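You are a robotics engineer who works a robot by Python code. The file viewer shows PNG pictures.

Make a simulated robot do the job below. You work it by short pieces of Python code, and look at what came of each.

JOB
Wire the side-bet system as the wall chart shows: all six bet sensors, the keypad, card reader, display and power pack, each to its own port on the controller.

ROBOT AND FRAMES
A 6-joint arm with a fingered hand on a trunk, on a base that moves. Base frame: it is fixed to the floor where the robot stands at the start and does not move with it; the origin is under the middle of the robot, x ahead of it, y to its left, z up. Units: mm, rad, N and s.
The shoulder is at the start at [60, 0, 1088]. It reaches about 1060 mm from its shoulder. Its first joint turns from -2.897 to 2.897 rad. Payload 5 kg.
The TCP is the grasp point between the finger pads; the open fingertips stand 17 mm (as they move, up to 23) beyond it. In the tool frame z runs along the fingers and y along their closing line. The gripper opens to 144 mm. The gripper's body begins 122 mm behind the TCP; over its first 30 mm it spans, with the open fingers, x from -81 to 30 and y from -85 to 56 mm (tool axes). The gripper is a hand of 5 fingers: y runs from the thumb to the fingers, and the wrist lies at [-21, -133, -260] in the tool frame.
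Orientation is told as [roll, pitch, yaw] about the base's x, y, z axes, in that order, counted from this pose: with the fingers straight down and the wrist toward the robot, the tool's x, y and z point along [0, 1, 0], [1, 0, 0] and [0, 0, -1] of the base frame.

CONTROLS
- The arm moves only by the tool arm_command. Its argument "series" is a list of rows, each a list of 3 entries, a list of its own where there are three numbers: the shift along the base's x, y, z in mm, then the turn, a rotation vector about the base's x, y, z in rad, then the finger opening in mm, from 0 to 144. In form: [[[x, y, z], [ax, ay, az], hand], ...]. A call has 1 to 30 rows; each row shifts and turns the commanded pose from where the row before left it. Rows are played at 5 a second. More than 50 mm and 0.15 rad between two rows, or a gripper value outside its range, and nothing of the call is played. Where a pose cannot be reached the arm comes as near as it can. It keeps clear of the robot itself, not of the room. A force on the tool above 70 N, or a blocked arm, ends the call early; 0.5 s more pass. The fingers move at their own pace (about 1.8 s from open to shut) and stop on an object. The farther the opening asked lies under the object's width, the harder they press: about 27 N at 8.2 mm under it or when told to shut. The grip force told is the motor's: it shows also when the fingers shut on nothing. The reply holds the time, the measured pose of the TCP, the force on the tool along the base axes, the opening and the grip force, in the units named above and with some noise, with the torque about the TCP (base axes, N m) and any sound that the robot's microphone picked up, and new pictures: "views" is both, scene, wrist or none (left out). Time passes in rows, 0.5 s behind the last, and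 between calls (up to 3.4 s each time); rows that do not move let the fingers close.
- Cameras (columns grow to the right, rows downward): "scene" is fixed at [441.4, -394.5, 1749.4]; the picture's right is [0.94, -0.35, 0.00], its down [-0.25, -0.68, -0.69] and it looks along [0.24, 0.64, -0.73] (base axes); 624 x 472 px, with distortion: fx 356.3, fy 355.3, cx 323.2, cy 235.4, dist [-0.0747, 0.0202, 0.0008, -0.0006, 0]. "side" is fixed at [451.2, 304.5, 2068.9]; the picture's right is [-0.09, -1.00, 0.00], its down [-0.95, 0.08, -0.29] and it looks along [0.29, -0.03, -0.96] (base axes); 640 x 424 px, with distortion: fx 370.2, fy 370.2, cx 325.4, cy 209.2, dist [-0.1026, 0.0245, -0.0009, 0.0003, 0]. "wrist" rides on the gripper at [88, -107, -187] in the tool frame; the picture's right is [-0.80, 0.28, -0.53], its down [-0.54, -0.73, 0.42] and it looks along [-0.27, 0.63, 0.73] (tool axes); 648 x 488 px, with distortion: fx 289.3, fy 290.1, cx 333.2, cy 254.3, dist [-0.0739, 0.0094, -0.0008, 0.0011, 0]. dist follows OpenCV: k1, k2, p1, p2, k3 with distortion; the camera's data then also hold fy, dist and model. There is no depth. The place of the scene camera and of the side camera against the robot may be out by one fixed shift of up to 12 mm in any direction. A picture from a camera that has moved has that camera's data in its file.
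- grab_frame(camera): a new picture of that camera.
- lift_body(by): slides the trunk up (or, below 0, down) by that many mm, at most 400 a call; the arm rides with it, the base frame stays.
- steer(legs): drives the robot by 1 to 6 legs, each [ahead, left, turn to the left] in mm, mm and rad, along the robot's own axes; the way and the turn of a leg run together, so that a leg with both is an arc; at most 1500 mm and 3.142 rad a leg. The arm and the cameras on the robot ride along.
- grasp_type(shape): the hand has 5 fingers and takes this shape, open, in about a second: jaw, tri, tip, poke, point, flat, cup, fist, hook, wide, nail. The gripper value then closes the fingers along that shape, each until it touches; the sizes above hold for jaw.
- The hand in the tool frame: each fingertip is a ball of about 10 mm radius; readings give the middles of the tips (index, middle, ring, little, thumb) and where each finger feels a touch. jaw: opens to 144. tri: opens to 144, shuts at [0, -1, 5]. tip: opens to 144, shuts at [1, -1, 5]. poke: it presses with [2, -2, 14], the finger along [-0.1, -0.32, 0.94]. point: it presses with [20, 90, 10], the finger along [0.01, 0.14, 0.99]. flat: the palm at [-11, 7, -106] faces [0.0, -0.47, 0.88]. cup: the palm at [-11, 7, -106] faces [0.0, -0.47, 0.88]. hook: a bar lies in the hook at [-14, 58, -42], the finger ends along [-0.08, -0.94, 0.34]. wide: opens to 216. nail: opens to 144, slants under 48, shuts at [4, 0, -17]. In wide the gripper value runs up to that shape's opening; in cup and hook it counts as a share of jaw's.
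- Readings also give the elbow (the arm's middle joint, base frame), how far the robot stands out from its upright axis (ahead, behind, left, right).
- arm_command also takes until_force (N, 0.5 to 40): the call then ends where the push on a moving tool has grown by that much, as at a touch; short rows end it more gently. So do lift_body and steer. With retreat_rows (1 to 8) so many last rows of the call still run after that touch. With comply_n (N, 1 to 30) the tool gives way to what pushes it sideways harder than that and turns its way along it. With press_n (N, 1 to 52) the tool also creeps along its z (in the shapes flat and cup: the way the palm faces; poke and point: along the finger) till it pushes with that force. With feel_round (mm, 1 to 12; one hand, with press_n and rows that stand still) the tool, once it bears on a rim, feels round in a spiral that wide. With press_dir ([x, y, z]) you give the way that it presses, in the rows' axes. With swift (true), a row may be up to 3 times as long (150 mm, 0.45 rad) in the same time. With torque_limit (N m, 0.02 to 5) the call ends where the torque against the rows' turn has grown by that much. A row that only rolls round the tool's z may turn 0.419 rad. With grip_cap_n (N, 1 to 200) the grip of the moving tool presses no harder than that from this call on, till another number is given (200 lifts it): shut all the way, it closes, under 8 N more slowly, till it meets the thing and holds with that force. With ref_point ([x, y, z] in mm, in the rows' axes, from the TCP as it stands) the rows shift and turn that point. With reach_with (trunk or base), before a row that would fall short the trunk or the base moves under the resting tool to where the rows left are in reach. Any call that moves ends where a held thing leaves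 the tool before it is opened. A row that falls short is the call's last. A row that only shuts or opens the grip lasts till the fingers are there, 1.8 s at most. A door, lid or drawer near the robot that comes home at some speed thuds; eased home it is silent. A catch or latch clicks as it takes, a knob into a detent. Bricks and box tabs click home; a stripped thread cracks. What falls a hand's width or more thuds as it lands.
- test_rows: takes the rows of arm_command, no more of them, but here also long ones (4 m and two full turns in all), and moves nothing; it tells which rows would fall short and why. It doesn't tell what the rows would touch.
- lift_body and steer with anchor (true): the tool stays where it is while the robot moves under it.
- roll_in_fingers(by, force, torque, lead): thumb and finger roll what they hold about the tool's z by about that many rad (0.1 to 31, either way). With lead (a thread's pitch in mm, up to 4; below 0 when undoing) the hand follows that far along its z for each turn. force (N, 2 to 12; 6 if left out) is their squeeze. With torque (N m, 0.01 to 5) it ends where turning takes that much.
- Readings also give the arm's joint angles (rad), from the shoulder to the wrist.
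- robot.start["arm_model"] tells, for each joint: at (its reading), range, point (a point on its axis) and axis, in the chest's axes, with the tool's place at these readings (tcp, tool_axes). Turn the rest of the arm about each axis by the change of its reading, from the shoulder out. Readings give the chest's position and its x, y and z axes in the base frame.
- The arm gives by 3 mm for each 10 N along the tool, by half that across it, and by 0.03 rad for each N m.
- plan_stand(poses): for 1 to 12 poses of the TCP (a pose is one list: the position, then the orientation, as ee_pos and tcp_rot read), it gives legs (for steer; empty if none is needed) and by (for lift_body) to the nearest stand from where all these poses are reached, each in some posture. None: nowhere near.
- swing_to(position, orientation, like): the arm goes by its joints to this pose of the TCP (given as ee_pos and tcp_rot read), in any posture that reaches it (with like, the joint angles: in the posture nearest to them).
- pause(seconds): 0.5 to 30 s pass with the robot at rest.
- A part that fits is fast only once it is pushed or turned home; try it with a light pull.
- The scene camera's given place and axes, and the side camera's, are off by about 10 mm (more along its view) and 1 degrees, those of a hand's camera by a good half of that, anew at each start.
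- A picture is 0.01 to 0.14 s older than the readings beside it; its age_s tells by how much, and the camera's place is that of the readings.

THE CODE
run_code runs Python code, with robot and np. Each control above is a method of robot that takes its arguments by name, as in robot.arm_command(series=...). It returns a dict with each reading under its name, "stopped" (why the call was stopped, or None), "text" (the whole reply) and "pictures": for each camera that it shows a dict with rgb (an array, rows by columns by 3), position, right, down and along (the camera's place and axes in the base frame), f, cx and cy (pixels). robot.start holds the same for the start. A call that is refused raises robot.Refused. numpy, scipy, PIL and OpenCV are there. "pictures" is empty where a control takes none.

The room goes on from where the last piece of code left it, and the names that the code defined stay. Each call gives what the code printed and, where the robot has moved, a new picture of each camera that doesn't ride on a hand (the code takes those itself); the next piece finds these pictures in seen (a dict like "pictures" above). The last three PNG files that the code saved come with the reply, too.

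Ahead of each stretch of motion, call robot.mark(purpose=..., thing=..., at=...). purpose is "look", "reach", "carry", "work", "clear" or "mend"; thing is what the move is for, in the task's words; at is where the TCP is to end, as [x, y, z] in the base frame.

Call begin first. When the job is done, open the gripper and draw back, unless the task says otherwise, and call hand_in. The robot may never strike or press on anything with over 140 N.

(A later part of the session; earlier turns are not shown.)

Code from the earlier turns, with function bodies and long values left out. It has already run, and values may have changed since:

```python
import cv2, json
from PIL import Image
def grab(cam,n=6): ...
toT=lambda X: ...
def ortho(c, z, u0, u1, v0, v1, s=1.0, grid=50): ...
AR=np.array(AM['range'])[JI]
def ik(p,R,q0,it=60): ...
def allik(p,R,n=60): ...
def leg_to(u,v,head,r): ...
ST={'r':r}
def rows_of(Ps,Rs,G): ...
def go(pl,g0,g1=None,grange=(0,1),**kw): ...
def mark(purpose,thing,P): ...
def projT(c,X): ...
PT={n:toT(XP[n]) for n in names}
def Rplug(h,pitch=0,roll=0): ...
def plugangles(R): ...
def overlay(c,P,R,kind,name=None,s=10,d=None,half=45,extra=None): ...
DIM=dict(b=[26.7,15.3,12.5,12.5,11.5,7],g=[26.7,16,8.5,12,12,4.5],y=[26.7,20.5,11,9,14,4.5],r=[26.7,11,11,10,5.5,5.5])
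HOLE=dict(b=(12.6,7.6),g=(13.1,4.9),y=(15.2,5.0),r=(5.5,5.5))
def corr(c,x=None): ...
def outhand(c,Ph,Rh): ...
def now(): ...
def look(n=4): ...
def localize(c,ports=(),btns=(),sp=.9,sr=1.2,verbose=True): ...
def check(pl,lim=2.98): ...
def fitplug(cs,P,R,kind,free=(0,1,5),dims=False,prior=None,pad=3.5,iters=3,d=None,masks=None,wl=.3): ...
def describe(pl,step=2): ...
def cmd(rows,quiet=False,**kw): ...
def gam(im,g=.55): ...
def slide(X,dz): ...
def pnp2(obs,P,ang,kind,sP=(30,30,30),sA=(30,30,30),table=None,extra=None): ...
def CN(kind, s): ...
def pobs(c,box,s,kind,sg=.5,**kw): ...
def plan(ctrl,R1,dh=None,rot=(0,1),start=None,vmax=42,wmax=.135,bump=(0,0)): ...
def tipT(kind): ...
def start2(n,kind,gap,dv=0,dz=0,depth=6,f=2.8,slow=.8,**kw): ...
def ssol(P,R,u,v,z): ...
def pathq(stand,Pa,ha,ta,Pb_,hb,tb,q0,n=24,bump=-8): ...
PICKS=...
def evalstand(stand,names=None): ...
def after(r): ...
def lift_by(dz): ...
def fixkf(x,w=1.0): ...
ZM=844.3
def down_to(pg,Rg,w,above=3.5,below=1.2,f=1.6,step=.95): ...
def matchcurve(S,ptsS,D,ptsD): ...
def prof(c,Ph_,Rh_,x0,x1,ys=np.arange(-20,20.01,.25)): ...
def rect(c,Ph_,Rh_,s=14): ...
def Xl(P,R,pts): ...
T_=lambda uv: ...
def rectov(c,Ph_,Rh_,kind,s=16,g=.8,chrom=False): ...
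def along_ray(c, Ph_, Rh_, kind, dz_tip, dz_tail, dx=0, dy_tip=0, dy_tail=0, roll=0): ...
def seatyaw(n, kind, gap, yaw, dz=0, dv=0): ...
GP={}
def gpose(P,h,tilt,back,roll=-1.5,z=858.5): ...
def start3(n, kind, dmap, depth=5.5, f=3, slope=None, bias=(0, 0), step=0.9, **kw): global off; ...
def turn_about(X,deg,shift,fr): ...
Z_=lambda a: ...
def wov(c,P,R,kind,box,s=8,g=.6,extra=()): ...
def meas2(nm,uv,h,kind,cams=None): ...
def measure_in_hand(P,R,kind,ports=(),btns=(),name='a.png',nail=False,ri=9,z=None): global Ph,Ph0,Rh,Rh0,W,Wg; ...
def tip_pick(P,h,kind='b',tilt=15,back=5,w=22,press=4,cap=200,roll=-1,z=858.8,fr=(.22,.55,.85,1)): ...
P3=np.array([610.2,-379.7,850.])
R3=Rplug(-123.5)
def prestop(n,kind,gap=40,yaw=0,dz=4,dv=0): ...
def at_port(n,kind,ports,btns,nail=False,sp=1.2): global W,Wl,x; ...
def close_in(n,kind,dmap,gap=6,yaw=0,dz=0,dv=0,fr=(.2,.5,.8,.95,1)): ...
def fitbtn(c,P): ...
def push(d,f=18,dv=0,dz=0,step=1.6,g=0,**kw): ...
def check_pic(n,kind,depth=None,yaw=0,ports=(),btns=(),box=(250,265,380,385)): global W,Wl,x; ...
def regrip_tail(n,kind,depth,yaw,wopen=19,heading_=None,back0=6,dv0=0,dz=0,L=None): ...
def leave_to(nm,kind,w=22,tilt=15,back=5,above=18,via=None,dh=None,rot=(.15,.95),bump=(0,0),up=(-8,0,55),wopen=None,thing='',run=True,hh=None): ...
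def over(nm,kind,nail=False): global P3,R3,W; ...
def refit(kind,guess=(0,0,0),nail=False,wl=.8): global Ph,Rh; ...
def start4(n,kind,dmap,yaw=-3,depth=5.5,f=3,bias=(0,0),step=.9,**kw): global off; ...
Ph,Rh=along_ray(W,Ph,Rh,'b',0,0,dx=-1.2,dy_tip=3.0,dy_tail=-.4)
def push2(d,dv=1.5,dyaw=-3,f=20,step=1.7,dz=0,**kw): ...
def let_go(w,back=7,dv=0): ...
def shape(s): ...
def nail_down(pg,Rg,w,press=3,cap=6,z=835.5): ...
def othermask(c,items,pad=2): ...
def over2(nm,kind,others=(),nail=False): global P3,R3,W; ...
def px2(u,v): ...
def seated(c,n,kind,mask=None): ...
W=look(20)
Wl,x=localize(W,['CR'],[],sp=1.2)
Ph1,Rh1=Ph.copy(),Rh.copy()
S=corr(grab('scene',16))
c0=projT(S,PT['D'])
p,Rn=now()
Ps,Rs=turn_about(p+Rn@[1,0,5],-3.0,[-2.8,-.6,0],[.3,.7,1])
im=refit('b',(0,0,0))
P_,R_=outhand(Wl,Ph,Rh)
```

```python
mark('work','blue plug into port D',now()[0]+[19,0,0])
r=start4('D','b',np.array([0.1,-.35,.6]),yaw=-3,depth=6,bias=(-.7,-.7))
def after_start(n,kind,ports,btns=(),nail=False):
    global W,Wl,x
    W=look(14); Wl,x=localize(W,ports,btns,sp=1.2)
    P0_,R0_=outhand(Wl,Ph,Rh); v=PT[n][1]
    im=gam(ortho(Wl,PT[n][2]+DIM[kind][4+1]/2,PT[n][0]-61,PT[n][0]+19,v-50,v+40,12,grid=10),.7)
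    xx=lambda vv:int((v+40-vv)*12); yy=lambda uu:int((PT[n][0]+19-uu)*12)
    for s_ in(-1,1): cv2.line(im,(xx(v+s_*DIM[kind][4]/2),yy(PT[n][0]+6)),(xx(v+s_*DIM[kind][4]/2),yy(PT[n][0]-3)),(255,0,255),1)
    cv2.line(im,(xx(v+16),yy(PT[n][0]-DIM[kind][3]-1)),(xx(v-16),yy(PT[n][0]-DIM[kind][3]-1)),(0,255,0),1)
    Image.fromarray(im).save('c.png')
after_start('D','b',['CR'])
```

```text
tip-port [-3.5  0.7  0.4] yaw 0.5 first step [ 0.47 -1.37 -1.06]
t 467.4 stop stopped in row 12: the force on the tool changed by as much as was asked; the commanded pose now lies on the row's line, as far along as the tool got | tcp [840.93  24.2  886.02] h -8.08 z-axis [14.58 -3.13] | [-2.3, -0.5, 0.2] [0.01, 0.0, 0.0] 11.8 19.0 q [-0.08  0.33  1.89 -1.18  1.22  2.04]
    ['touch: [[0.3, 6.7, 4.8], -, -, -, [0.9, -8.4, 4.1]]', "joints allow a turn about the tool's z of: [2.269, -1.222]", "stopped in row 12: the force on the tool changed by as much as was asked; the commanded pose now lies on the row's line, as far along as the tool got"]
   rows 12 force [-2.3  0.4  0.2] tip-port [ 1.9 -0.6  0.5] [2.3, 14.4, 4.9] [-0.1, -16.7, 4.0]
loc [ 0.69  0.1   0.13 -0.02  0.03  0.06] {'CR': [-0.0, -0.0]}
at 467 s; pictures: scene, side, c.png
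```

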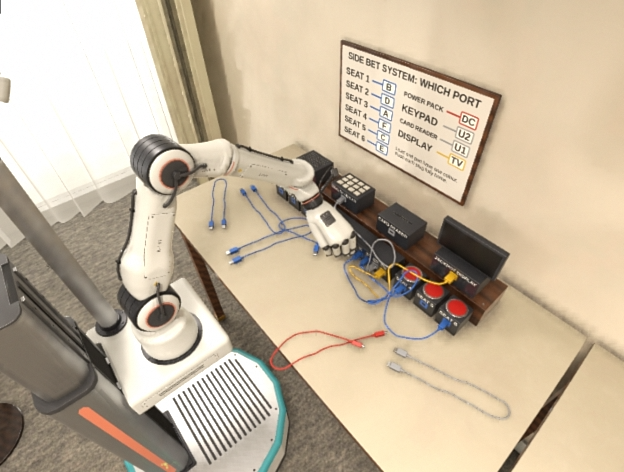

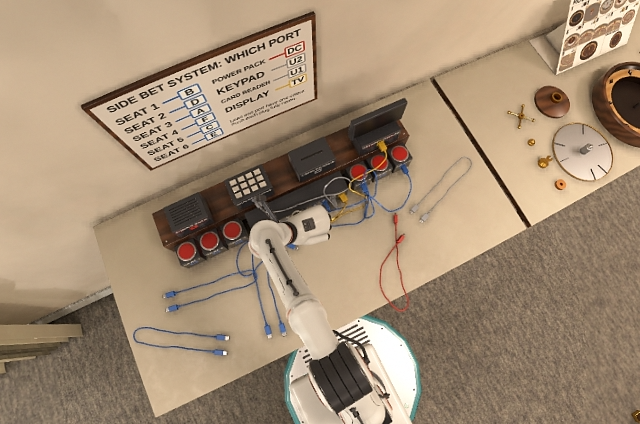

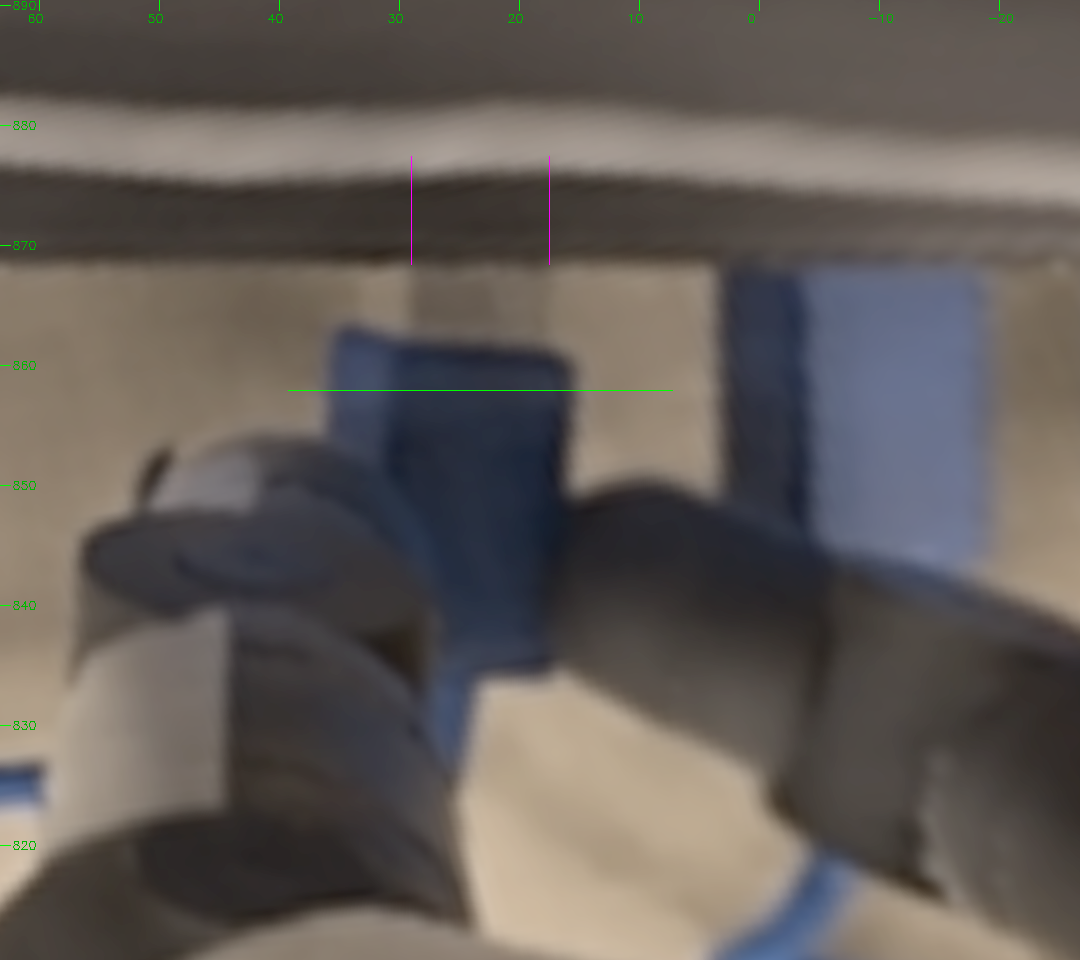

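```python
r=push2(16.5,dv=1.2,dyaw=-1.5,dz=-.4)
print([l for l in r['text'].split('\n') if 'heard' in l])
after_start('D','b',['CR'])
```

```text
!! turn jump [ 0.    0.01 -0.01]
t 469.7 stop None | tcp [856.26  25.34 885.48] h -10.06 z-axis [14.04 -3.36] | [-11.8, -6.5, 2.0] [-0.03, 0.0, -0.01] 11.0 26.8 q [-0.08  0.37  1.82 -1.17  1.26  2.02]
    ['touch: [[1.0, 7.9, 4.6], -, -, -, [-1.2, -8.4, 3.8]]', "joints allow a turn about the tool's z of: [2.094, -1.222]", 'heard: snap']
   force [-13.3  -1.8   2. ] [0.4, 14.4, 5.7] [-1.2, -15.5, 3.5] SNAP
['heard: snap']
loc [-0.41 -0.25  0.23 -0.   -0.05 -0.06] {'CR': [0.2, -0.1]}
at 470 s; pictures: scene, side, c.png
```

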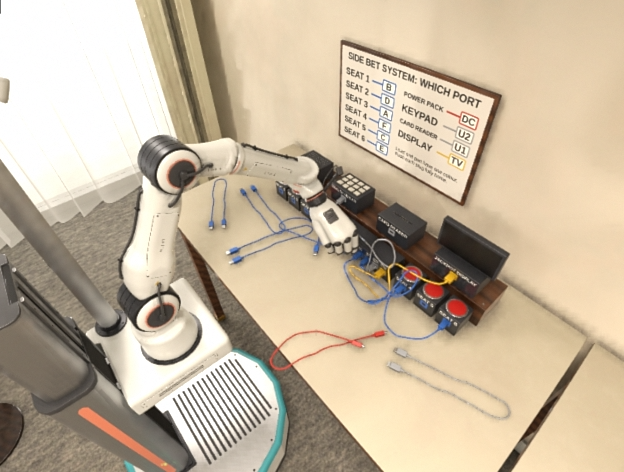

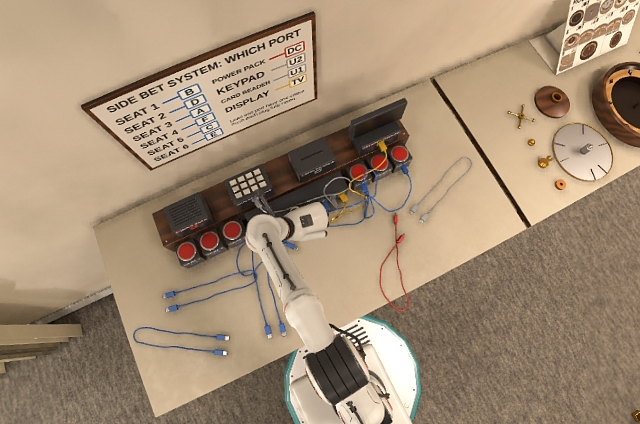

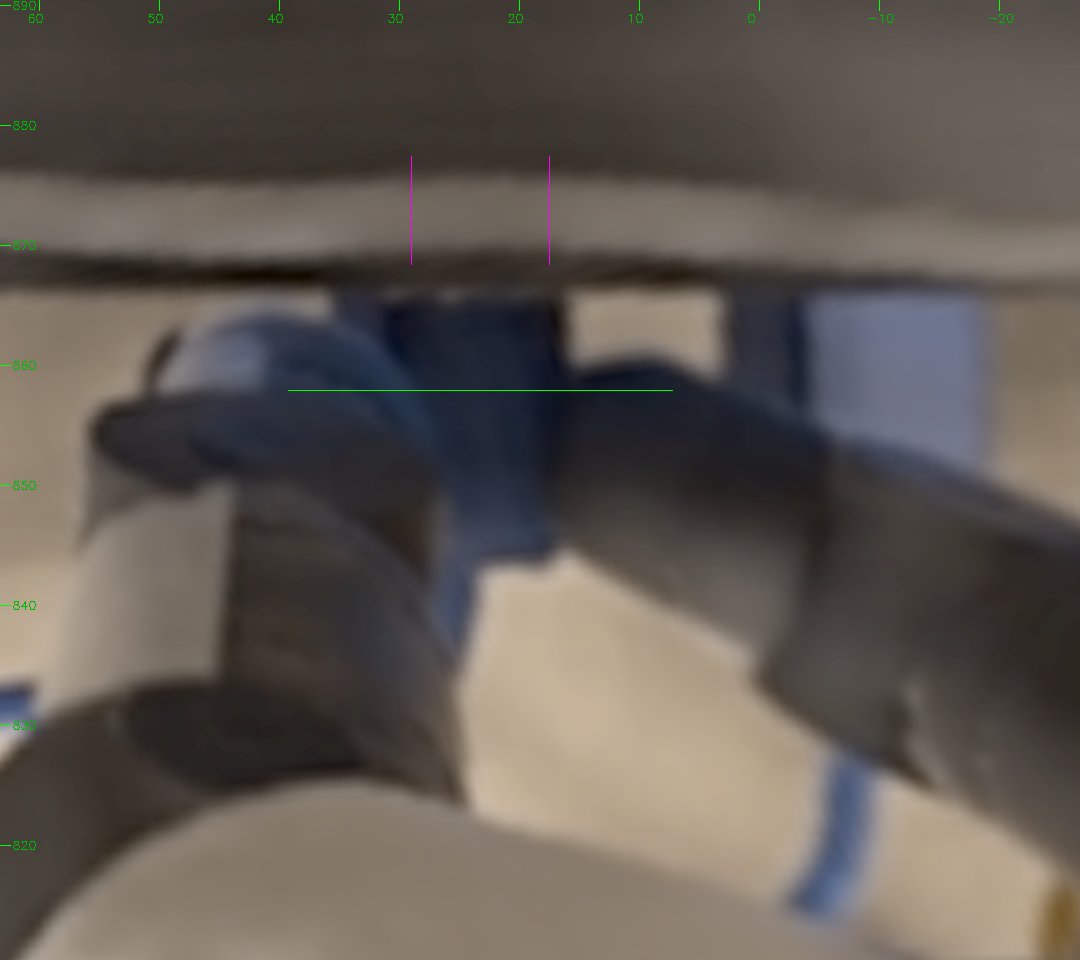

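```python
S=corr(grab('scene',12)); D=corr(grab('side',12))
Image.fromarray(gam(ortho(Wl,856,720,880,20,200,5,grid=20),.8)).save('c.png')
Image.fromarray(np.vstack([ortho(c,ZM+6,700,900,0,360,2.6) for c in (S,D)])).save('b.png')
P,R,d,e=fitplug(Wl,[793,122,ZM+6],Rplug(-140),'b'); print(P,plugangles(R),e); overlay(Wl,P,R,'b','a.png',s=8)
```

```text
[791.86 119.72 850.3 ] [-139.78   -0.      0.  ] 1.5547806599766545
at 470 s; pictures: c.png, b.png, a.png
```

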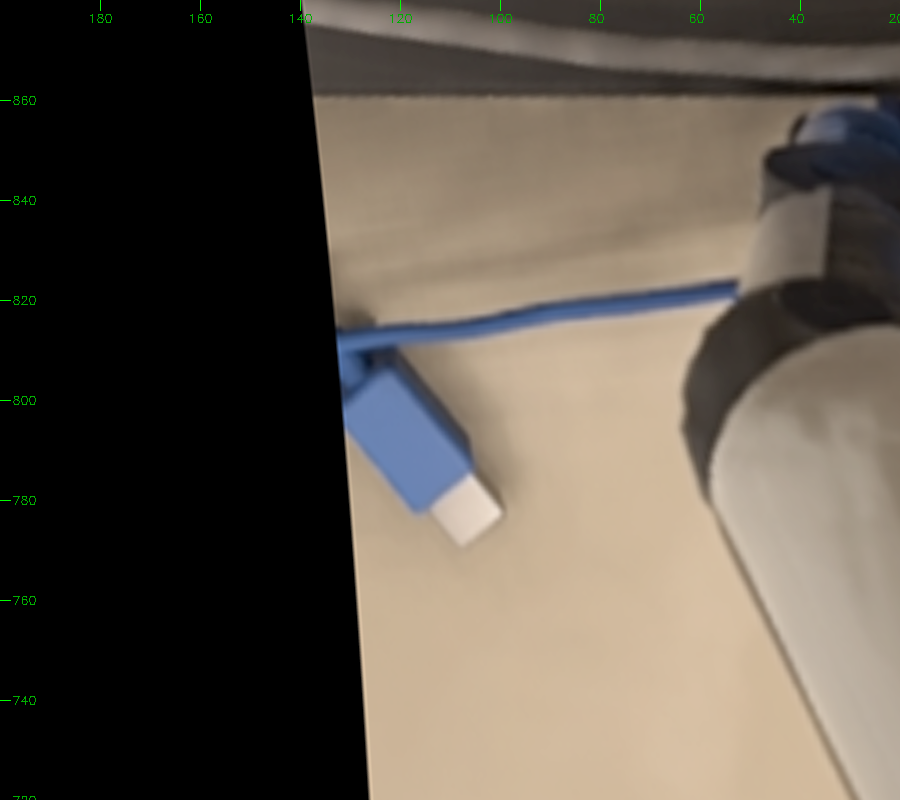

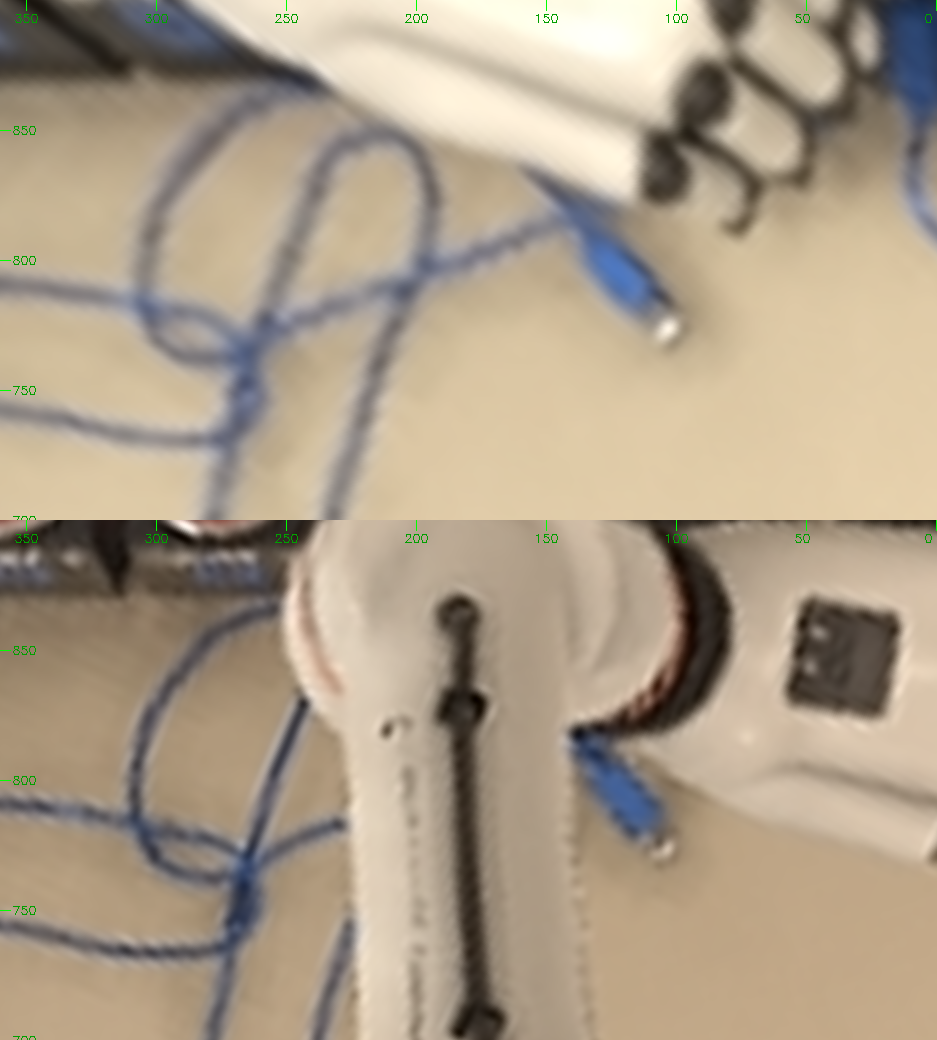

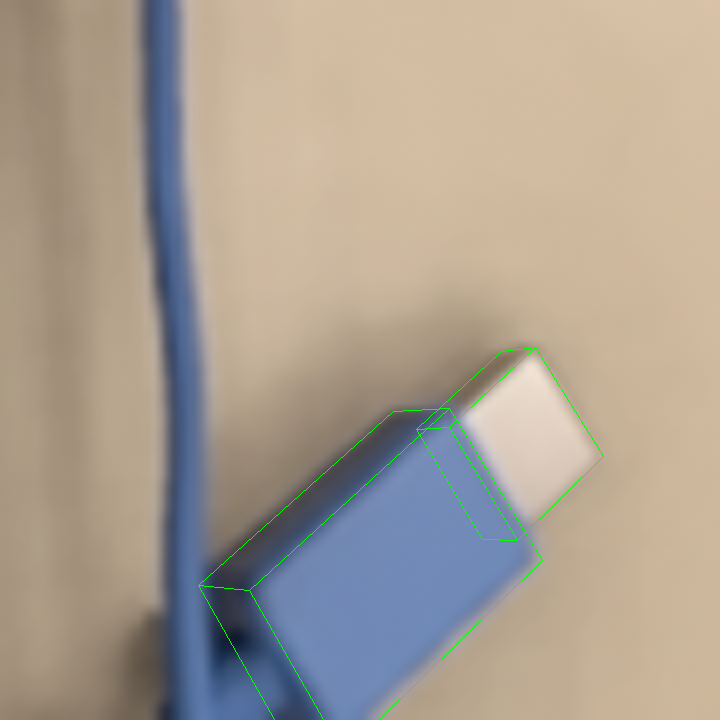

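```python
GP['b3a']=(P,R)
for hh in (-140,-132,-125):
    pg,Rg=gpose(P,hh,15,5.3,-1,858.8); print(hh,pg.round(1),'wrist',(pg+Rg@[-21,-133,-260]).round(0))
    for z in (1024,1070,1120):
        print('  ',z,ssol(pg,Rg,213,131,z),ssol(pg+[0,0,50],Rg,213,131,z))
print(toT(ST['r']['chest position']))
pl=leave_to('b3a','b',dh=-130,run=False,back=5.3)
```

```text
-140 [796.4 125.7 858.8] wrist [ 951.   76. 1102.]
   1024 [] []
   1070 [] []
   1120 [] []
-132 [795.6 126.2 858.8] wrist [ 956.   99. 1102.]
   1024 [] [array([ 0.05,  0.81,  1.08, -0.72,  2.48,  2.95])]
   1070 [] []
   1120 [] []
-125 [794.7 126.6 858.8] wrist [ 957.  119. 1102.]
   1024 [array([ 0.02,  0.85,  1.12, -0.69,  2.35,  2.94])] [array([ 0.02,  0.81,  1.07, -0.82,  2.53,  2.83])]
   1070 [] [array([ 0.02,  0.85,  1.12, -0.7 ,  2.36,  2.93])]
   1120 [] []
[ 212.82  130.67 1022.6 ]
rows 19 maxerr 45.9 max dq 0.18 qmax [ 0.08  0.84  1.82 -0.54  2.66  3.  ] qmin [-0.16  0.34  1.01 -1.2   1.26  1.99] end [ 0.08  0.82  1.13 -0.54  2.32  3.  ]
at 470 s; pictures: none, as the robot has not moved
```

```python
for hh,tl in ((-140,15),(-134,15),(-140,12)):
    pg,Rg=gpose(P,hh,tl,5.3,-1,858.8); print(hh,tl)
    for st in [(213,131,980),(213,131,940),(213,131,900),(213,131,860),(213,131,820),(213,220,940),(213,300,940),(213,40,940)]:
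        print('  ',st,[q.round(2) for q in allik(pg-np.array(st),Rg)])
print(AR)
for z in (940,900,860):
    print(z,evalstand((213,131,z)))
```

```text
-140 15
   (213, 131, 980) [array([ 0.08,  0.8 ,  1.1 , -1.92, -2.39,  1.78])]
   (213, 131, 940) [array([ 0.08,  0.77,  1.05, -1.8 , -2.54,  1.92])]
   (213, 131, 900) [array([ 0.08,  0.75,  0.98, -1.61, -2.75,  2.13]), array([ 0.08,  0.75,  0.98, -0.86,  2.75,  2.88])]
   (213, 131, 860) []
   (213, 131, 820) []
   (213, 220, 940) [array([ 0.21,  0.82,  0.97, -1.74, -2.71,  1.94]), array([ 0.21,  0.82,  0.97, -0.91,  2.71,  2.77])]
   (213, 300, 940) []
   (213, 40, 940) [array([-0.05,  0.77,  1.06, -1.8 , -2.44,  1.97])]
-134 15
   (213, 131, 980) [array([ 0.06,  0.81,  1.09, -1.93, -2.44,  1.75])]
   (213, 131, 940) [array([ 0.06,  0.78,  1.04, -1.8 , -2.61,  1.9 ]), array([ 0.06,  0.78,  1.04, -0.8 ,  2.61,  2.9 ])]
   (213, 131, 900) [array([ 0.06,  0.76,  0.97, -1.01,  2.86,  2.7 ])]
   (213, 131, 860) []
   (213, 131, 820) []
   (213, 220, 940) [array([ 0.18,  0.82,  0.97, -1.74, -2.77,  1.91]), array([ 0.18,  0.82,  0.97, -1.02,  2.76,  2.63])]
   (213, 300, 940) []
   (213, 40, 940) [array([-0.08,  0.78,  1.03, -1.78, -2.52,  1.96])]
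-140 12
   (213, 131, 980) [array([ 0.09,  0.76,  1.15, -1.96, -2.32,  1.69])]
   (213, 131, 940) [array([ 0.09,  0.73,  1.1 , -1.85, -2.46,  1.82])]
   (213, 131, 900) [array([ 0.09,  0.72,  1.04, -1.69, -2.64,  1.99]), array([ 0.09,  0.72,  1.04, -0.74,  2.64,  2.94])]
   (213, 131, 860) []
   (213, 131, 820) []
   (213, 220, 940) [array([ 0.22,  0.79,  1.02, -1.8 , -2.61,  1.82]), array([ 0.22,  0.79,  1.02, -0.81,  2.61,  2.81])]
   (213, 300, 940) []
   (213, 40, 940) [array([-0.04,  0.73,  1.12, -1.85, -2.36,  1.87])]
[[-2.86  2.86]
 [-1.47  2.06]
 [ 0.03  2.57]
 [-2.86  2.86]
 [-2.86  2.86]
 [-3.    3.  ]]
940 {'twin': '70:0.08/0.48', 'b6a': '-124:0.20/1.18', 'b6b': '--', 'ra': '--', 'rb': '--', 'g2a': '107:0.83/0.67', 'g2b': '108:0.50/0.53', 'b3a': '-100:0.09/1.64', 'b3b': '-90:0.33/1.39', 'b4a': '170:0.27/0.59', 'b4b': '178:0.23/0.63', 'b2a': '82:0.82/0.64', 'b2b': '86:0.69/0.60', 'b1a': '240:0.26/0.61', 'b1b': '242:0.32/0.61'}
900 {'twin': '70:0.14/0.61', 'b6a': '--', 'b6b': '--', 'ra': '--', 'rb': '--', 'g2a': '107:0.90/0.77', 'g2b': '108:0.57/0.65', 'b3a': '--', 'b3b': '-90:0.11/1.48', 'b4a': '170:0.35/0.71', 'b4b': '178:0.31/0.75', 'b2a': '82:0.87/0.73', 'b2b': '86:0.76/0.69', 'b1a': '240:0.23/0.72', 'b1b': '242:0.30/0.73'}
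860 {'twin': '70:0.22/0.73', 'b6a': '--', 'b6b': '--', 'ra': '--', 'rb': '--', 'g2a': '107:0.83/0.89', 'g2b': '108:0.64/0.76', 'b3a': '--', 'b3b': '--', 'b4a': '170:0.43/0.82', 'b4b': '178:0.39/0.87', 'b2a': '82:0.86/0.82', 'b2b': '86:0.82/0.78', 'b1a': '240:0.18/0.84', 'b1b': '242:0.26/0.85'}
at 470 s; pictures: none, as the robot has not moved
```

```python
def margin(q): return float(np.min(np.minimum(q-AR[:,0],AR[:,1]-q)))
def pickmargin(P,hh,tl,st,ups=(0,20,45),q0=None):
    pg,Rg=gpose(P,hh,tl,5.3,-1,858.8); q=np.array([.1,.8,1.05,-.8,2.55,2.85]) if q0 is None else q0; ms=[]
    for dz in ups:
        q,e=ik(pg+[0,0,dz]-np.array(st),Rg,q,60); ms.append(margin(q) if e<.3 else -1)
    return min(ms),q
for u in (213,260):
  for v in (131,180,230,280,330):
    print(u,v,[(z,round(pickmargin(P,-137,15,(u,v,z),(0,20))[0],2)) for z in (900,920,940,960,980,1000,1024)])
pg,Rg=gpose(P,-140,15,5.3,-1,858.8)
for b in ((0,0),(0,-8),(0,8)):
    pl=leave_to('b3a','b',dh=230,run=False,back=5.3,bump=b)
describe(pl)
```

```text
213 131 [(900, -1), (920, 0.06), (940, 0.04), (960, -1), (980, -1), (1000, -1), (1024, -1)]
213 180 [(900, -1), (920, -1), (940, 0.09), (960, 0.11), (980, 0.05), (1000, 0.01), (1024, -1)]
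213 230 [(900, -1), (920, -1), (940, -1), (960, 0.1), (980, 0.18), (1000, 0.13), (1024, 0.08)]
213 280 [(900, -1), (920, -1), (940, -1), (960, -1), (980, 0.07), (1000, 0.19), (1024, 0.2)]
213 330 [(900, -1), (920, -1), (940, -1), (960, -1), (980, -1), (1000, -1), (1024, 0.15)]
260 131 [(900, 0.02), (920, -1), (940, -1), (960, -1), (980, -1), (1000, -1), (1024, -1)]
260 180 [(900, 0.14), (920, 0.09), (940, 0.04), (960, -1), (980, -1), (1000, -1), (1024, -1)]
260 230 [(900, 0.02), (920, 0.16), (940, 0.16), (960, 0.11), (980, 0.06), (1000, 0.03), (1024, -1)]
260 280 [(900, -1), (920, 0.03), (940, 0.17), (960, 0.23), (980, 0.18), (1000, 0.14), (1024, 0.09)]
260 330 [(900, -1), (920, -1), (940, 0.02), (960, 0.16), (980, 0.26), (1000, 0.26), (1024, 0.21)]
rows 31 maxerr 40.9 max dq 0.62 qmax [0.38 0.82 2.19 0.72 2.35 2.02] qmin [-0.1   0.01  1.11 -1.17  0.28 -3.  ] end [ 0.08  0.82  1.13 -0.54  2.31 -3.  ]
rows 31 maxerr 40.7 max dq 0.49 qmax [0.34 0.82 2.15 0.62 2.35 2.02] qmin [-0.1   0.03  1.11 -1.17  0.35 -3.  ] end [ 0.08  0.82  1.13 -0.54  2.31 -3.  ]
rows 31 maxerr 41.0 max dq 0.92 qmax [0.42 0.82 2.24 0.88 2.35 2.02] qmin [-0.11 -0.01  1.11 -1.18  0.21 -3.  ] end [ 0.08  0.82  1.13 -0.54  2.31 -3.  ]
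0 [853.  25. 885.] h -10 lean 15 wrist [ 793.  175. 1130.] cam [ 910.  127. 1087.] [-0.08  0.37  1.82 -1.17  1.26  2.02]
2 [843.  38. 913.] h -5 lean 15 wrist [ 768.  182. 1156.] cam [ 889.  144. 1114.] [-0.11  0.28  1.88 -1.17  1.24  1.97]
4 [837.  47. 918.] h 11 lean 17 wrist [ 718.  163. 1159.] cam [ 846.  161. 1121.] [-0.07  0.15  2.05 -1.18  0.95  1.92]
6 [833.  54. 921.] h 27 lean 19 wrist [ 680.  129. 1159.] cam [ 805.  163. 1124.] [ 0.    0.05  2.17 -1.13  0.64  1.8 ]
8 [830.  61. 922.] h 43 lean 20 wrist [ 657.   86. 1157.] cam [ 768.  154. 1126.] [ 0.11 -0.    2.23 -0.85  0.32  1.42]
10 [826.  67. 923.] h 60 lean 21 wrist [ 651.   39. 1155.] cam [ 739.  135. 1127.] [ 0.24  0.01  2.23  0.45  0.23 -0.1 ]
12 [823.  73. 923.] h 76 lean 22 wrist [ 662.   -6. 1154.] cam [ 719.  111. 1127.] [ 0.34  0.07  2.16  0.88  0.49 -0.92]
14 [820.  78. 922.] h 92 lean 23 wrist [ 687.  -45. 1152.] cam [ 710.   84. 1127.] [ 0.4   0.17  2.04  0.82  0.79 -1.25]
16 [817.  84. 921.] h 108 lean 23 wrist [ 724.  -72. 1151.] cam [ 709.   58. 1126.] [ 0.42  0.28  1.9   0.67  1.06 -1.48]
18 [815.  90. 920.] h 124 lean 23 wrist [ 768.  -86. 1150.] cam [ 718.   35. 1124.] [ 0.41  0.39  1.74  0.5   1.31 -1.69]
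20 [812.  95. 918.] h 140 lean 22 wrist [ 814.  -85. 1149.] cam [ 732.   17. 1122.] [ 0.38  0.5   1.57  0.33  1.54 -1.89]
22 [809. 101. 915.] h 157 lean 21 wrist [ 857.  -70. 1148.] cam [ 751.    5. 1119.] [ 0.33  0.6   1.42  0.15  1.76 -2.11]
24 [806. 106. 912.] h 173 lean 20 wrist [ 895.  -44. 1147.] cam [ 773.   -1. 1116.] [ 0.27  0.68  1.29 -0.04  1.96 -2.36]
26 [803. 112. 908.] h -171 lean 18 wrist [ 924.   -9. 1146.] cam [ 796.   -2. 1111.] [ 0.21  0.75  1.19 -0.23  2.14 -2.63]
28 [800. 118. 901.] h -155 lean 17 wrist [ 944.   33. 1142.] cam [ 819.    4. 1104.] [ 0.14  0.79  1.12 -0.42  2.29 -2.91]
30 [797. 124. 889.] h -141 lean 15 wrist [ 952.   72. 1133.] cam [ 839.   15. 1091.] [ 0.08  0.81  1.11 -0.56  2.35 -3.  ]
31 [796. 126. 877.] h -140 lean 15 wrist [ 952.   77. 1120.] cam [ 840.   17. 1078.] [ 0.08  0.82  1.13 -0.54  2.31 -3.  ]
at 470 s; pictures: none, as the robot has not moved
```

```python
PICKS.update({'b3a':((792,120),-140,15,'S2'),'ra':((650,-225),-65,0,'PP'),'rb':((720,-240),-33,0,'DC'),'b4a':((579,298),170,15,'C'),'b4b':((562,255),178,15,'S5'),'b2a':((816,546),82,15,'S1'),'b2b':((771,553),86,15,'B'),'b1a':((620,446),-120,15,'S3'),'b1b':((580,470),-118,15,'A')})
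for k in ('twin','b6a','b6b','b3b'): PICKS.pop(k,None)
for st in [(213,281,1024),(213,281,980),(213,281,940),(213,281,900),(213,131,1024),(213,131,980),(213,131,940)]:
    print(st,evalstand(st))
```

```text
(213, 281, 1024) {'ra': '-65:0.86/1.68', 'rb': '-33:0.88/1.31', 'g2a': '107:0.70/0.58', 'g2b': '108:0.62/0.35', 'b3a': '-140:0.13/1.35', 'b4a': '170:0.20/0.34', 'b4b': '178:0.35/0.44', 'b2a': '82:0.47/0.25', 'b2b': '86:0.35/0.21', 'b1a': '240:0.10/0.34', 'b1b': '242:0.15/0.33'}
(213, 281, 980) {'ra': '-65:0.74/1.77', 'rb': '-33:0.91/1.39', 'g2a': '107:0.64/0.69', 'g2b': '108:0.65/0.47', 'b3a': '-140:0.15/1.44', 'b4a': '170:0.26/0.48', 'b4b': '178:0.38/0.55', 'b2a': '82:0.50/0.34', 'b2b': '86:0.39/0.30', 'b1a': '240:0.06/0.48', 'b1b': '242:0.12/0.47'}
(213, 281, 940) {'ra': '-65:0.61/1.86', 'rb': '-33:0.96/1.46', 'g2a': '107:0.55/0.80', 'g2b': '108:0.56/0.58', 'b3a': '--', 'b4a': '170:0.33/0.60', 'b4b': '178:0.41/0.66', 'b2a': '82:0.54/0.44', 'b2b': '86:0.43/0.41', 'b1a': '240:0.03/0.60', 'b1b': '242:0.09/0.59'}
(213, 281, 900) {'ra': '-65:0.46/1.96', 'rb': '-33:1.01/1.54', 'g2a': '107:0.39/0.91', 'g2b': '108:0.40/0.69', 'b3a': '--', 'b4a': '170:0.40/0.72', 'b4b': '178:0.40/0.76', 'b2a': '82:0.59/0.54', 'b2b': '86:0.48/0.52', 'b1a': '--', 'b1b': '242:0.04/0.71'}
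(213, 131, 1024) {'ra': '-65:0.44/1.63', 'rb': '-33:0.86/1.33', 'g2a': '107:0.72/0.44', 'g2b': '108:0.40/0.29', 'b3a': '--', 'b4a': '170:0.09/0.35', 'b4b': '178:0.20/0.34', 'b2a': '82:0.75/0.49', 'b2b': '86:0.63/0.45', 'b1a': '240:0.30/0.35', 'b1b': '242:0.25/0.35'}
(213, 131, 980) {'ra': '--', 'rb': '-33:0.89/1.42', 'g2a': '107:0.77/0.56', 'g2b': '108:0.45/0.41', 'b3a': '--', 'b4a': '170:0.15/0.50', 'b4b': '178:0.25/0.47', 'b2a': '82:0.78/0.56', 'b2b': '86:0.67/0.52', 'b1a': '240:0.29/0.48', 'b1b': '242:0.30/0.49'}
(213, 131, 940) {'ra': '--', 'rb': '-33:0.93/1.50', 'g2a': '107:0.83/0.67', 'g2b': '108:0.50/0.53', 'b3a': '--', 'b4a': '170:0.22/0.63', 'b4b': '178:0.31/0.59', 'b2a': '82:0.82/0.64', 'b2b': '86:0.71/0.60', 'b1a': '240:0.26/0.60', 'b1b': '242:0.32/0.61'}
at 470 s; pictures: none, as the robot has not moved
```

```python
p,Rn=now(); r=let_go(17,back=6,dv=0)
p,Rn=now(); R1=Z_(-25)@Rn
pl=plan([p+[-6,1,30],p+[-35,-5,62]],R1,rot=(.45,1),vmax=32)
if check(pl):
    r=go(pl,17,22,grange=(.4,.7))
    pg,Rg=gpose(*[GP['b3a'][0],-140],15,5.3,-1,858.8)
    mark('reach','blue sensor lead plug for Seat 2',pg)
    leg=leg_to(213,281,ST['r']['robot x, y, heading'][2],ST['r']); print(leg)
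    r=robot.steer(legs=[leg]); after(r); print(toT(r['chest position']),r['robot x, y, heading'],r['stopped'])
    W=look(10); Image.fromarray(cv2.resize(gam(W['rgb'],.8),None,fx=1.6,fy=1.6,interpolation=cv2.INTER_CUBIC)).save('c.png')
    S=corr(grab('scene',8)); D=corr(grab('side',8))
    Image.fromarray(np.vstack([ortho(c,ZM+6,700,920,-150,360,2) for c in (S,D)])).save('b.png')
```

```text
t 470.8 stop None | tcp [850.66  25.34 885.53] h -9.96 z-axis [14.11 -3.35] | [-0.3, 1.0, 1.0] [-0.05, -0.05, -0.04] 18.1 0.1 q [-0.09  0.36  1.84 -1.18  1.25  2.03]
    ['touch: [[0.3, 19.3, 4.7], -, -, -, -]', "joints allow a turn about the tool's z of: [2.094, -1.222]"]
rows 6 maxerr 0.0 max dq 0.14 qmax [-0.09  0.38  1.84 -1.17  1.75  2.03] qmin [-0.1   0.3   1.65 -1.18  1.25  1.97] end [-0.09  0.38  1.65 -1.18  1.75  2.01]
t 472.5 stop None | tcp [815.84  20.58 947.39] h -34.87 z-axis [11.52 -9.1 ] | [0.3, 0.4, -0.1] [-0.01, 0.02, -0.02] 18.7 0.1 q [-0.1   0.38  1.66 -1.18  1.74  2.02]
    ["joints allow a turn about the tool's z of: [1.745, -1.92]"]
[2.844750816887394, 149.75221288429205, 0.0]
t 474.1 stop None | tcp [819.17 172.06 947.1 ] h -34.69 z-axis [11.64 -9.2 ] | [-0.7, 0.3, 0.0] [-0.02, -0.02, -0.01] 18.7 0.0 q [-0.1   0.38  1.65 -1.19  1.74  2.02]
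[ 216.36  281.54 1023.4 ] [101.0, 340.4, 0.361] None
at 474 s; pictures: scene, side, c.png, b.png
```

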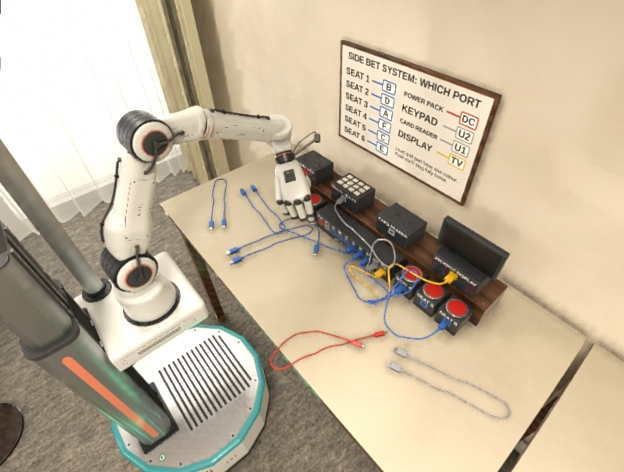

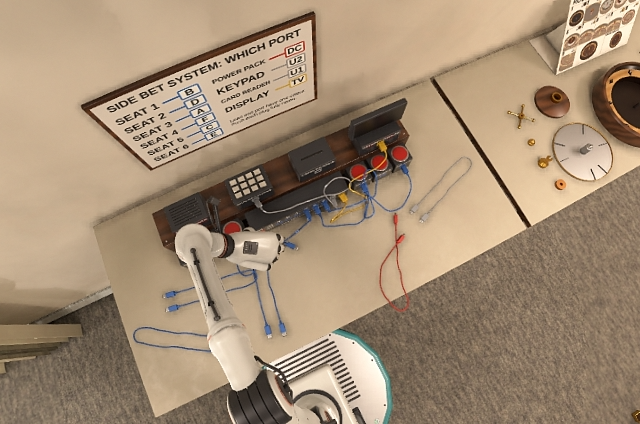

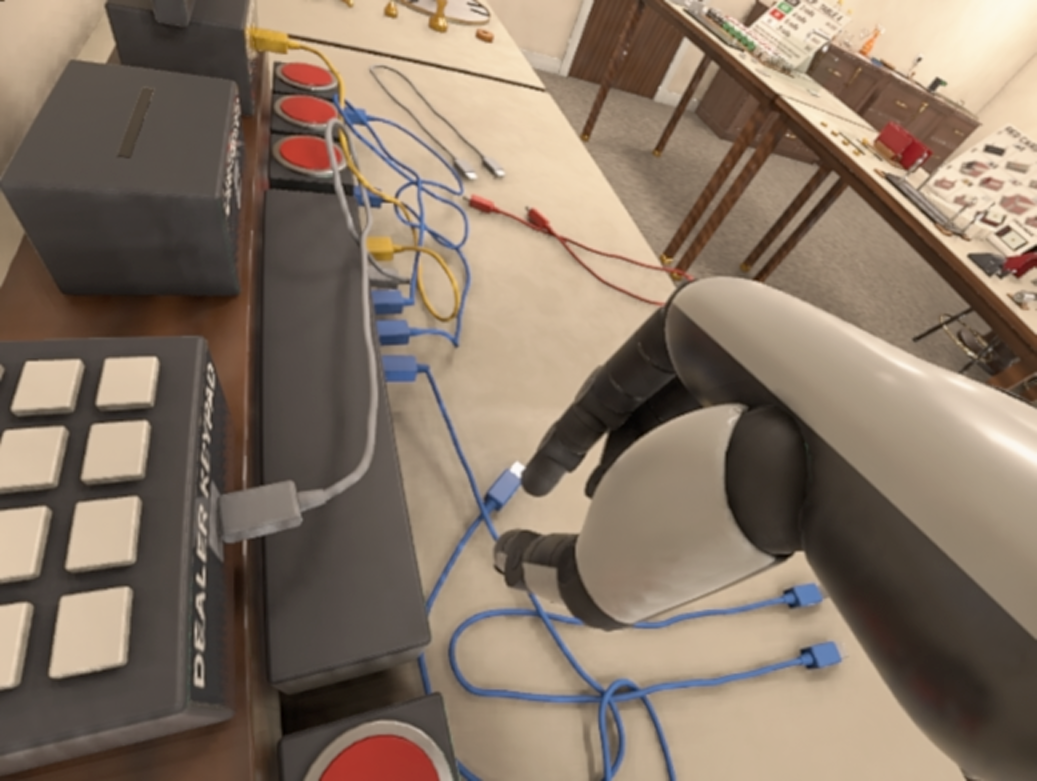

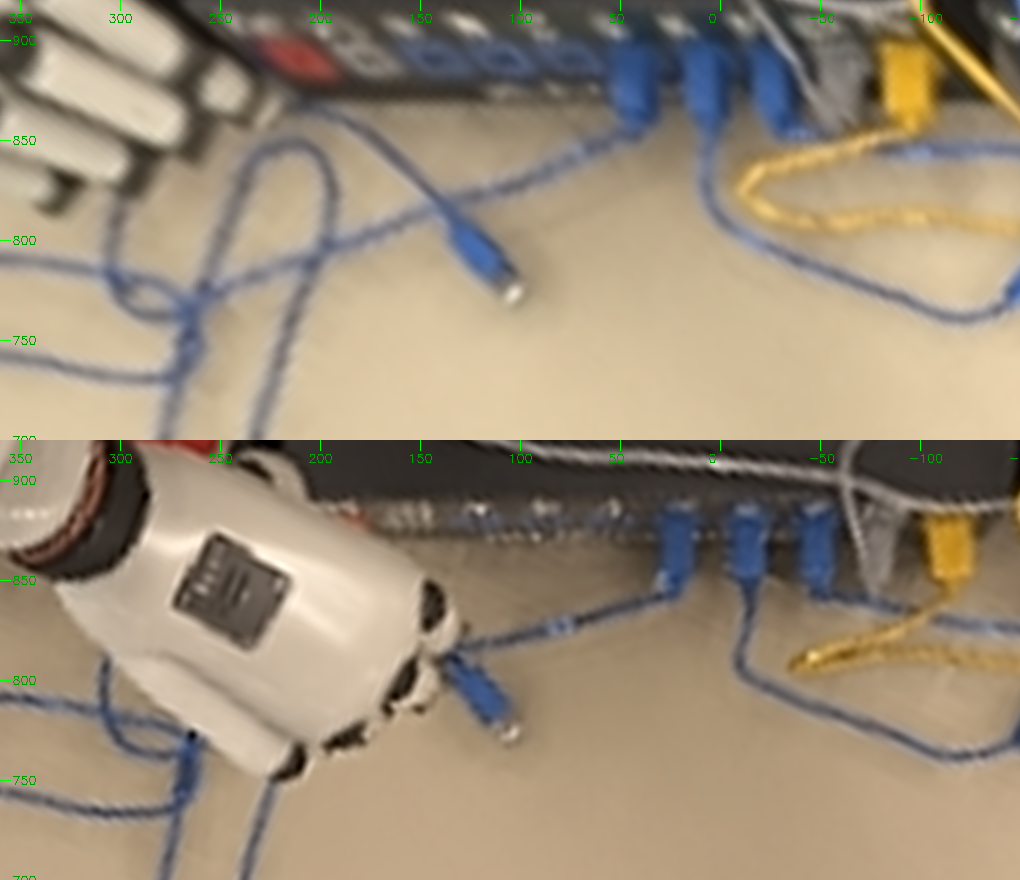

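```python
Image.fromarray(cv2.resize(gam(W['rgb'],.8)[360:488,260:460],None,fx=5,fy=5,interpolation=cv2.INTER_CUBIC)).save('b.png')
P,Rp=GP['b3a']; pg,Rg=gpose(P,-139,15,5.3,-1,858.8); pa=pg+[0,0,18]; p,Rn=now()
pl=plan([pa+[0,10,55],pa+[0,0,25],pa],Rg,rot=(0,.97),wmax=.145)
if check(pl):
    describe(pl,4)
    r=go(pl,22.5); over2('b3a','b')
```

```text
rows 15 maxerr 0.0 max dq 0.12 qmax [ 0.29  0.91  1.65 -0.84  2.64  2.79] qmin [-0.1   0.38  0.96 -1.19  1.74  2.02] end [ 0.29  0.91  0.97 -0.84  2.53  2.79]
0 [819. 172. 947.] h -35 lean 15 wrist [ 826.  334. 1191.] cam [ 912.  242. 1149.] [-0.1   0.38  1.65 -1.19  1.74  2.02]
4 [804. 146. 929.] h -60 lean 15 wrist [ 878.  290. 1173.] cam [ 918.  170. 1131.] [-0.02  0.53  1.47 -1.18  2.02  2.13]
8 [799. 135. 915.] h -91 lean 15 wrist [ 938.  219. 1158.] cam [ 909.   96. 1116.] [ 0.09  0.73  1.18 -1.18  2.41  2.25]
12 [797. 128. 898.] h -123 lean 15 wrist [ 959.  126. 1141.] cam [ 870.   37. 1099.] [ 0.22  0.87  0.98 -1.07  2.64  2.49]
15 [796. 126. 877.] h -139 lean 15 wrist [ 952.   79. 1120.] cam [ 841.   18. 1078.] [ 0.29  0.91  0.97 -0.84  2.53  2.79]
t 477.6 stop None | tcp [796.43 125.25 876.79] h -138.96 z-axis [-11.85  -9.04] | [0.4, 0.0, -0.1] [-0.01, -0.03, -0.01] 19.6 0.0 q [ 0.29  0.91  0.97 -0.85  2.54  2.79]
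    ["joints allow a turn about the tool's z of: [0.0, -0.349]"]
over [793.58 119.73 849.96] [-142.56   -0.      0.  ] 1.48
at 478 s; pictures: scene, side, b.png, c.png, a.png
```

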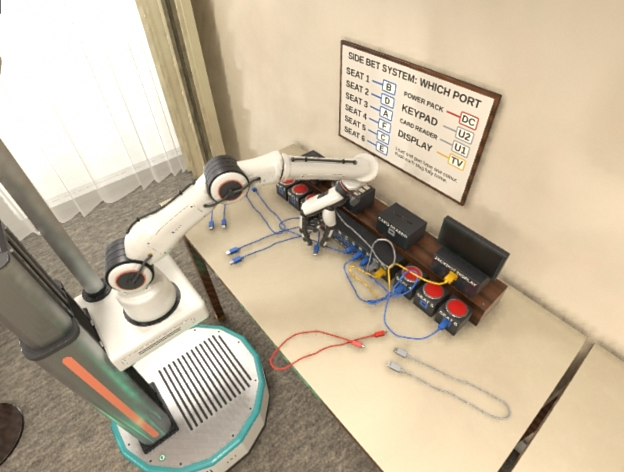

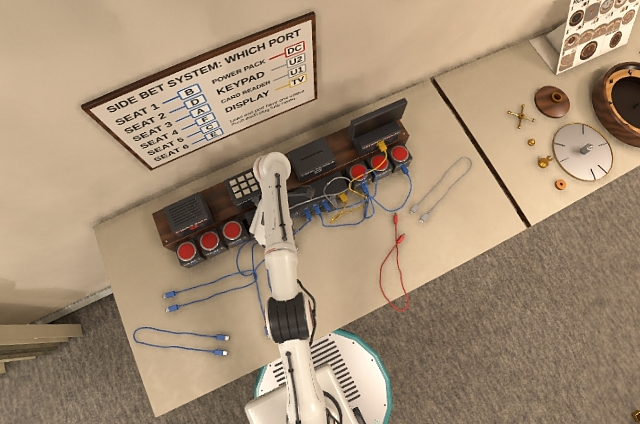

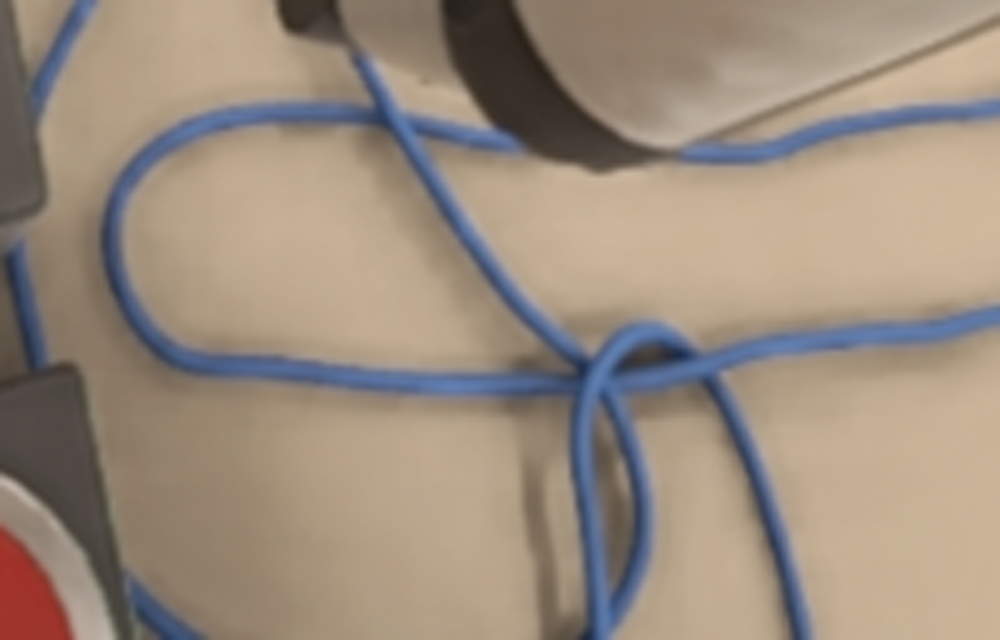

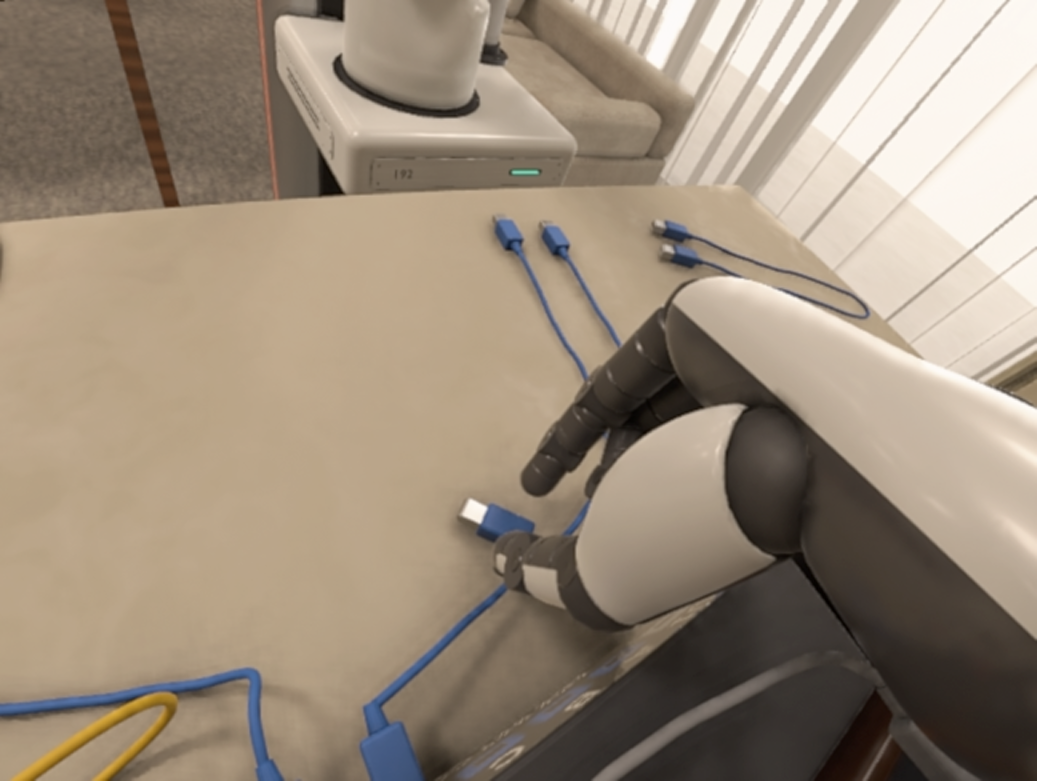

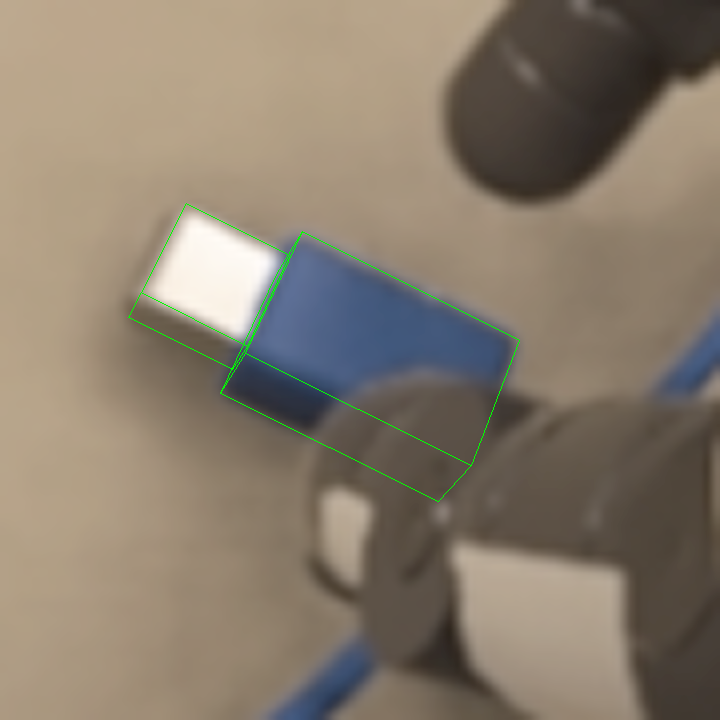

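```python
print(ST['r']['fingertips'])
Wl,x=localize(W,[],[]) if False else (W,np.zeros(6))
r=tip_pick(P3,-140,back=5.3,w=22.5)
if r: measure_in_hand(P3,R3,'b')
```

```text
[[0.8, 20.7, 5.7], [-11.8, -4.5, -66.5], [-36.4, -9.7, -78.2], [-51.4, -11.1, -87.1], [-0.8, -23.4, 5.1]]
t 479.3 stop None | tcp [798.   125.55 858.63] h -139.97 z-axis [-12.08  -8.81] | [0.6, -1.2, 1.3] [-0.03, 0.0, -0.01] 23.1 0.1 q [ 0.29  0.94  0.97 -0.79  2.48  2.84]
    ["joints allow a turn about the tool's z of: [0.0, -3.665]"]
t 481.2 stop None | tcp [798.01 125.37 857.57] h -139.97 z-axis [-12.08  -8.82] | [0.7, -1.3, 3.1] [-0.1, -0.1, -0.05] 8.7 27.1 q [ 0.29  0.94  0.97 -0.79  2.47  2.85]
    ['mean force: [0.67, -1.04, 2.81]', 'touch: [[1.3, 6.4, 6.2], -, -, -, [-0.5, -10.8, 5.9]]', "joints allow a turn about the tool's z of: [0.0, -3.665]"]
[2.9, 14.2, 5.5] [-0.3, -18.2, 3.5] [ 0.2 -1.5  3.1] true [798.16 124.97 858.37] read [798.07 124.05 858.  ]
plug [792.86 118.68 849.96] [-141.66   -0.      0.  ] 1.88 Ph [ 5.62 -1.58 10.2 ] yaw in hand -1.7
at 481 s; pictures: scene, side, a.png
```

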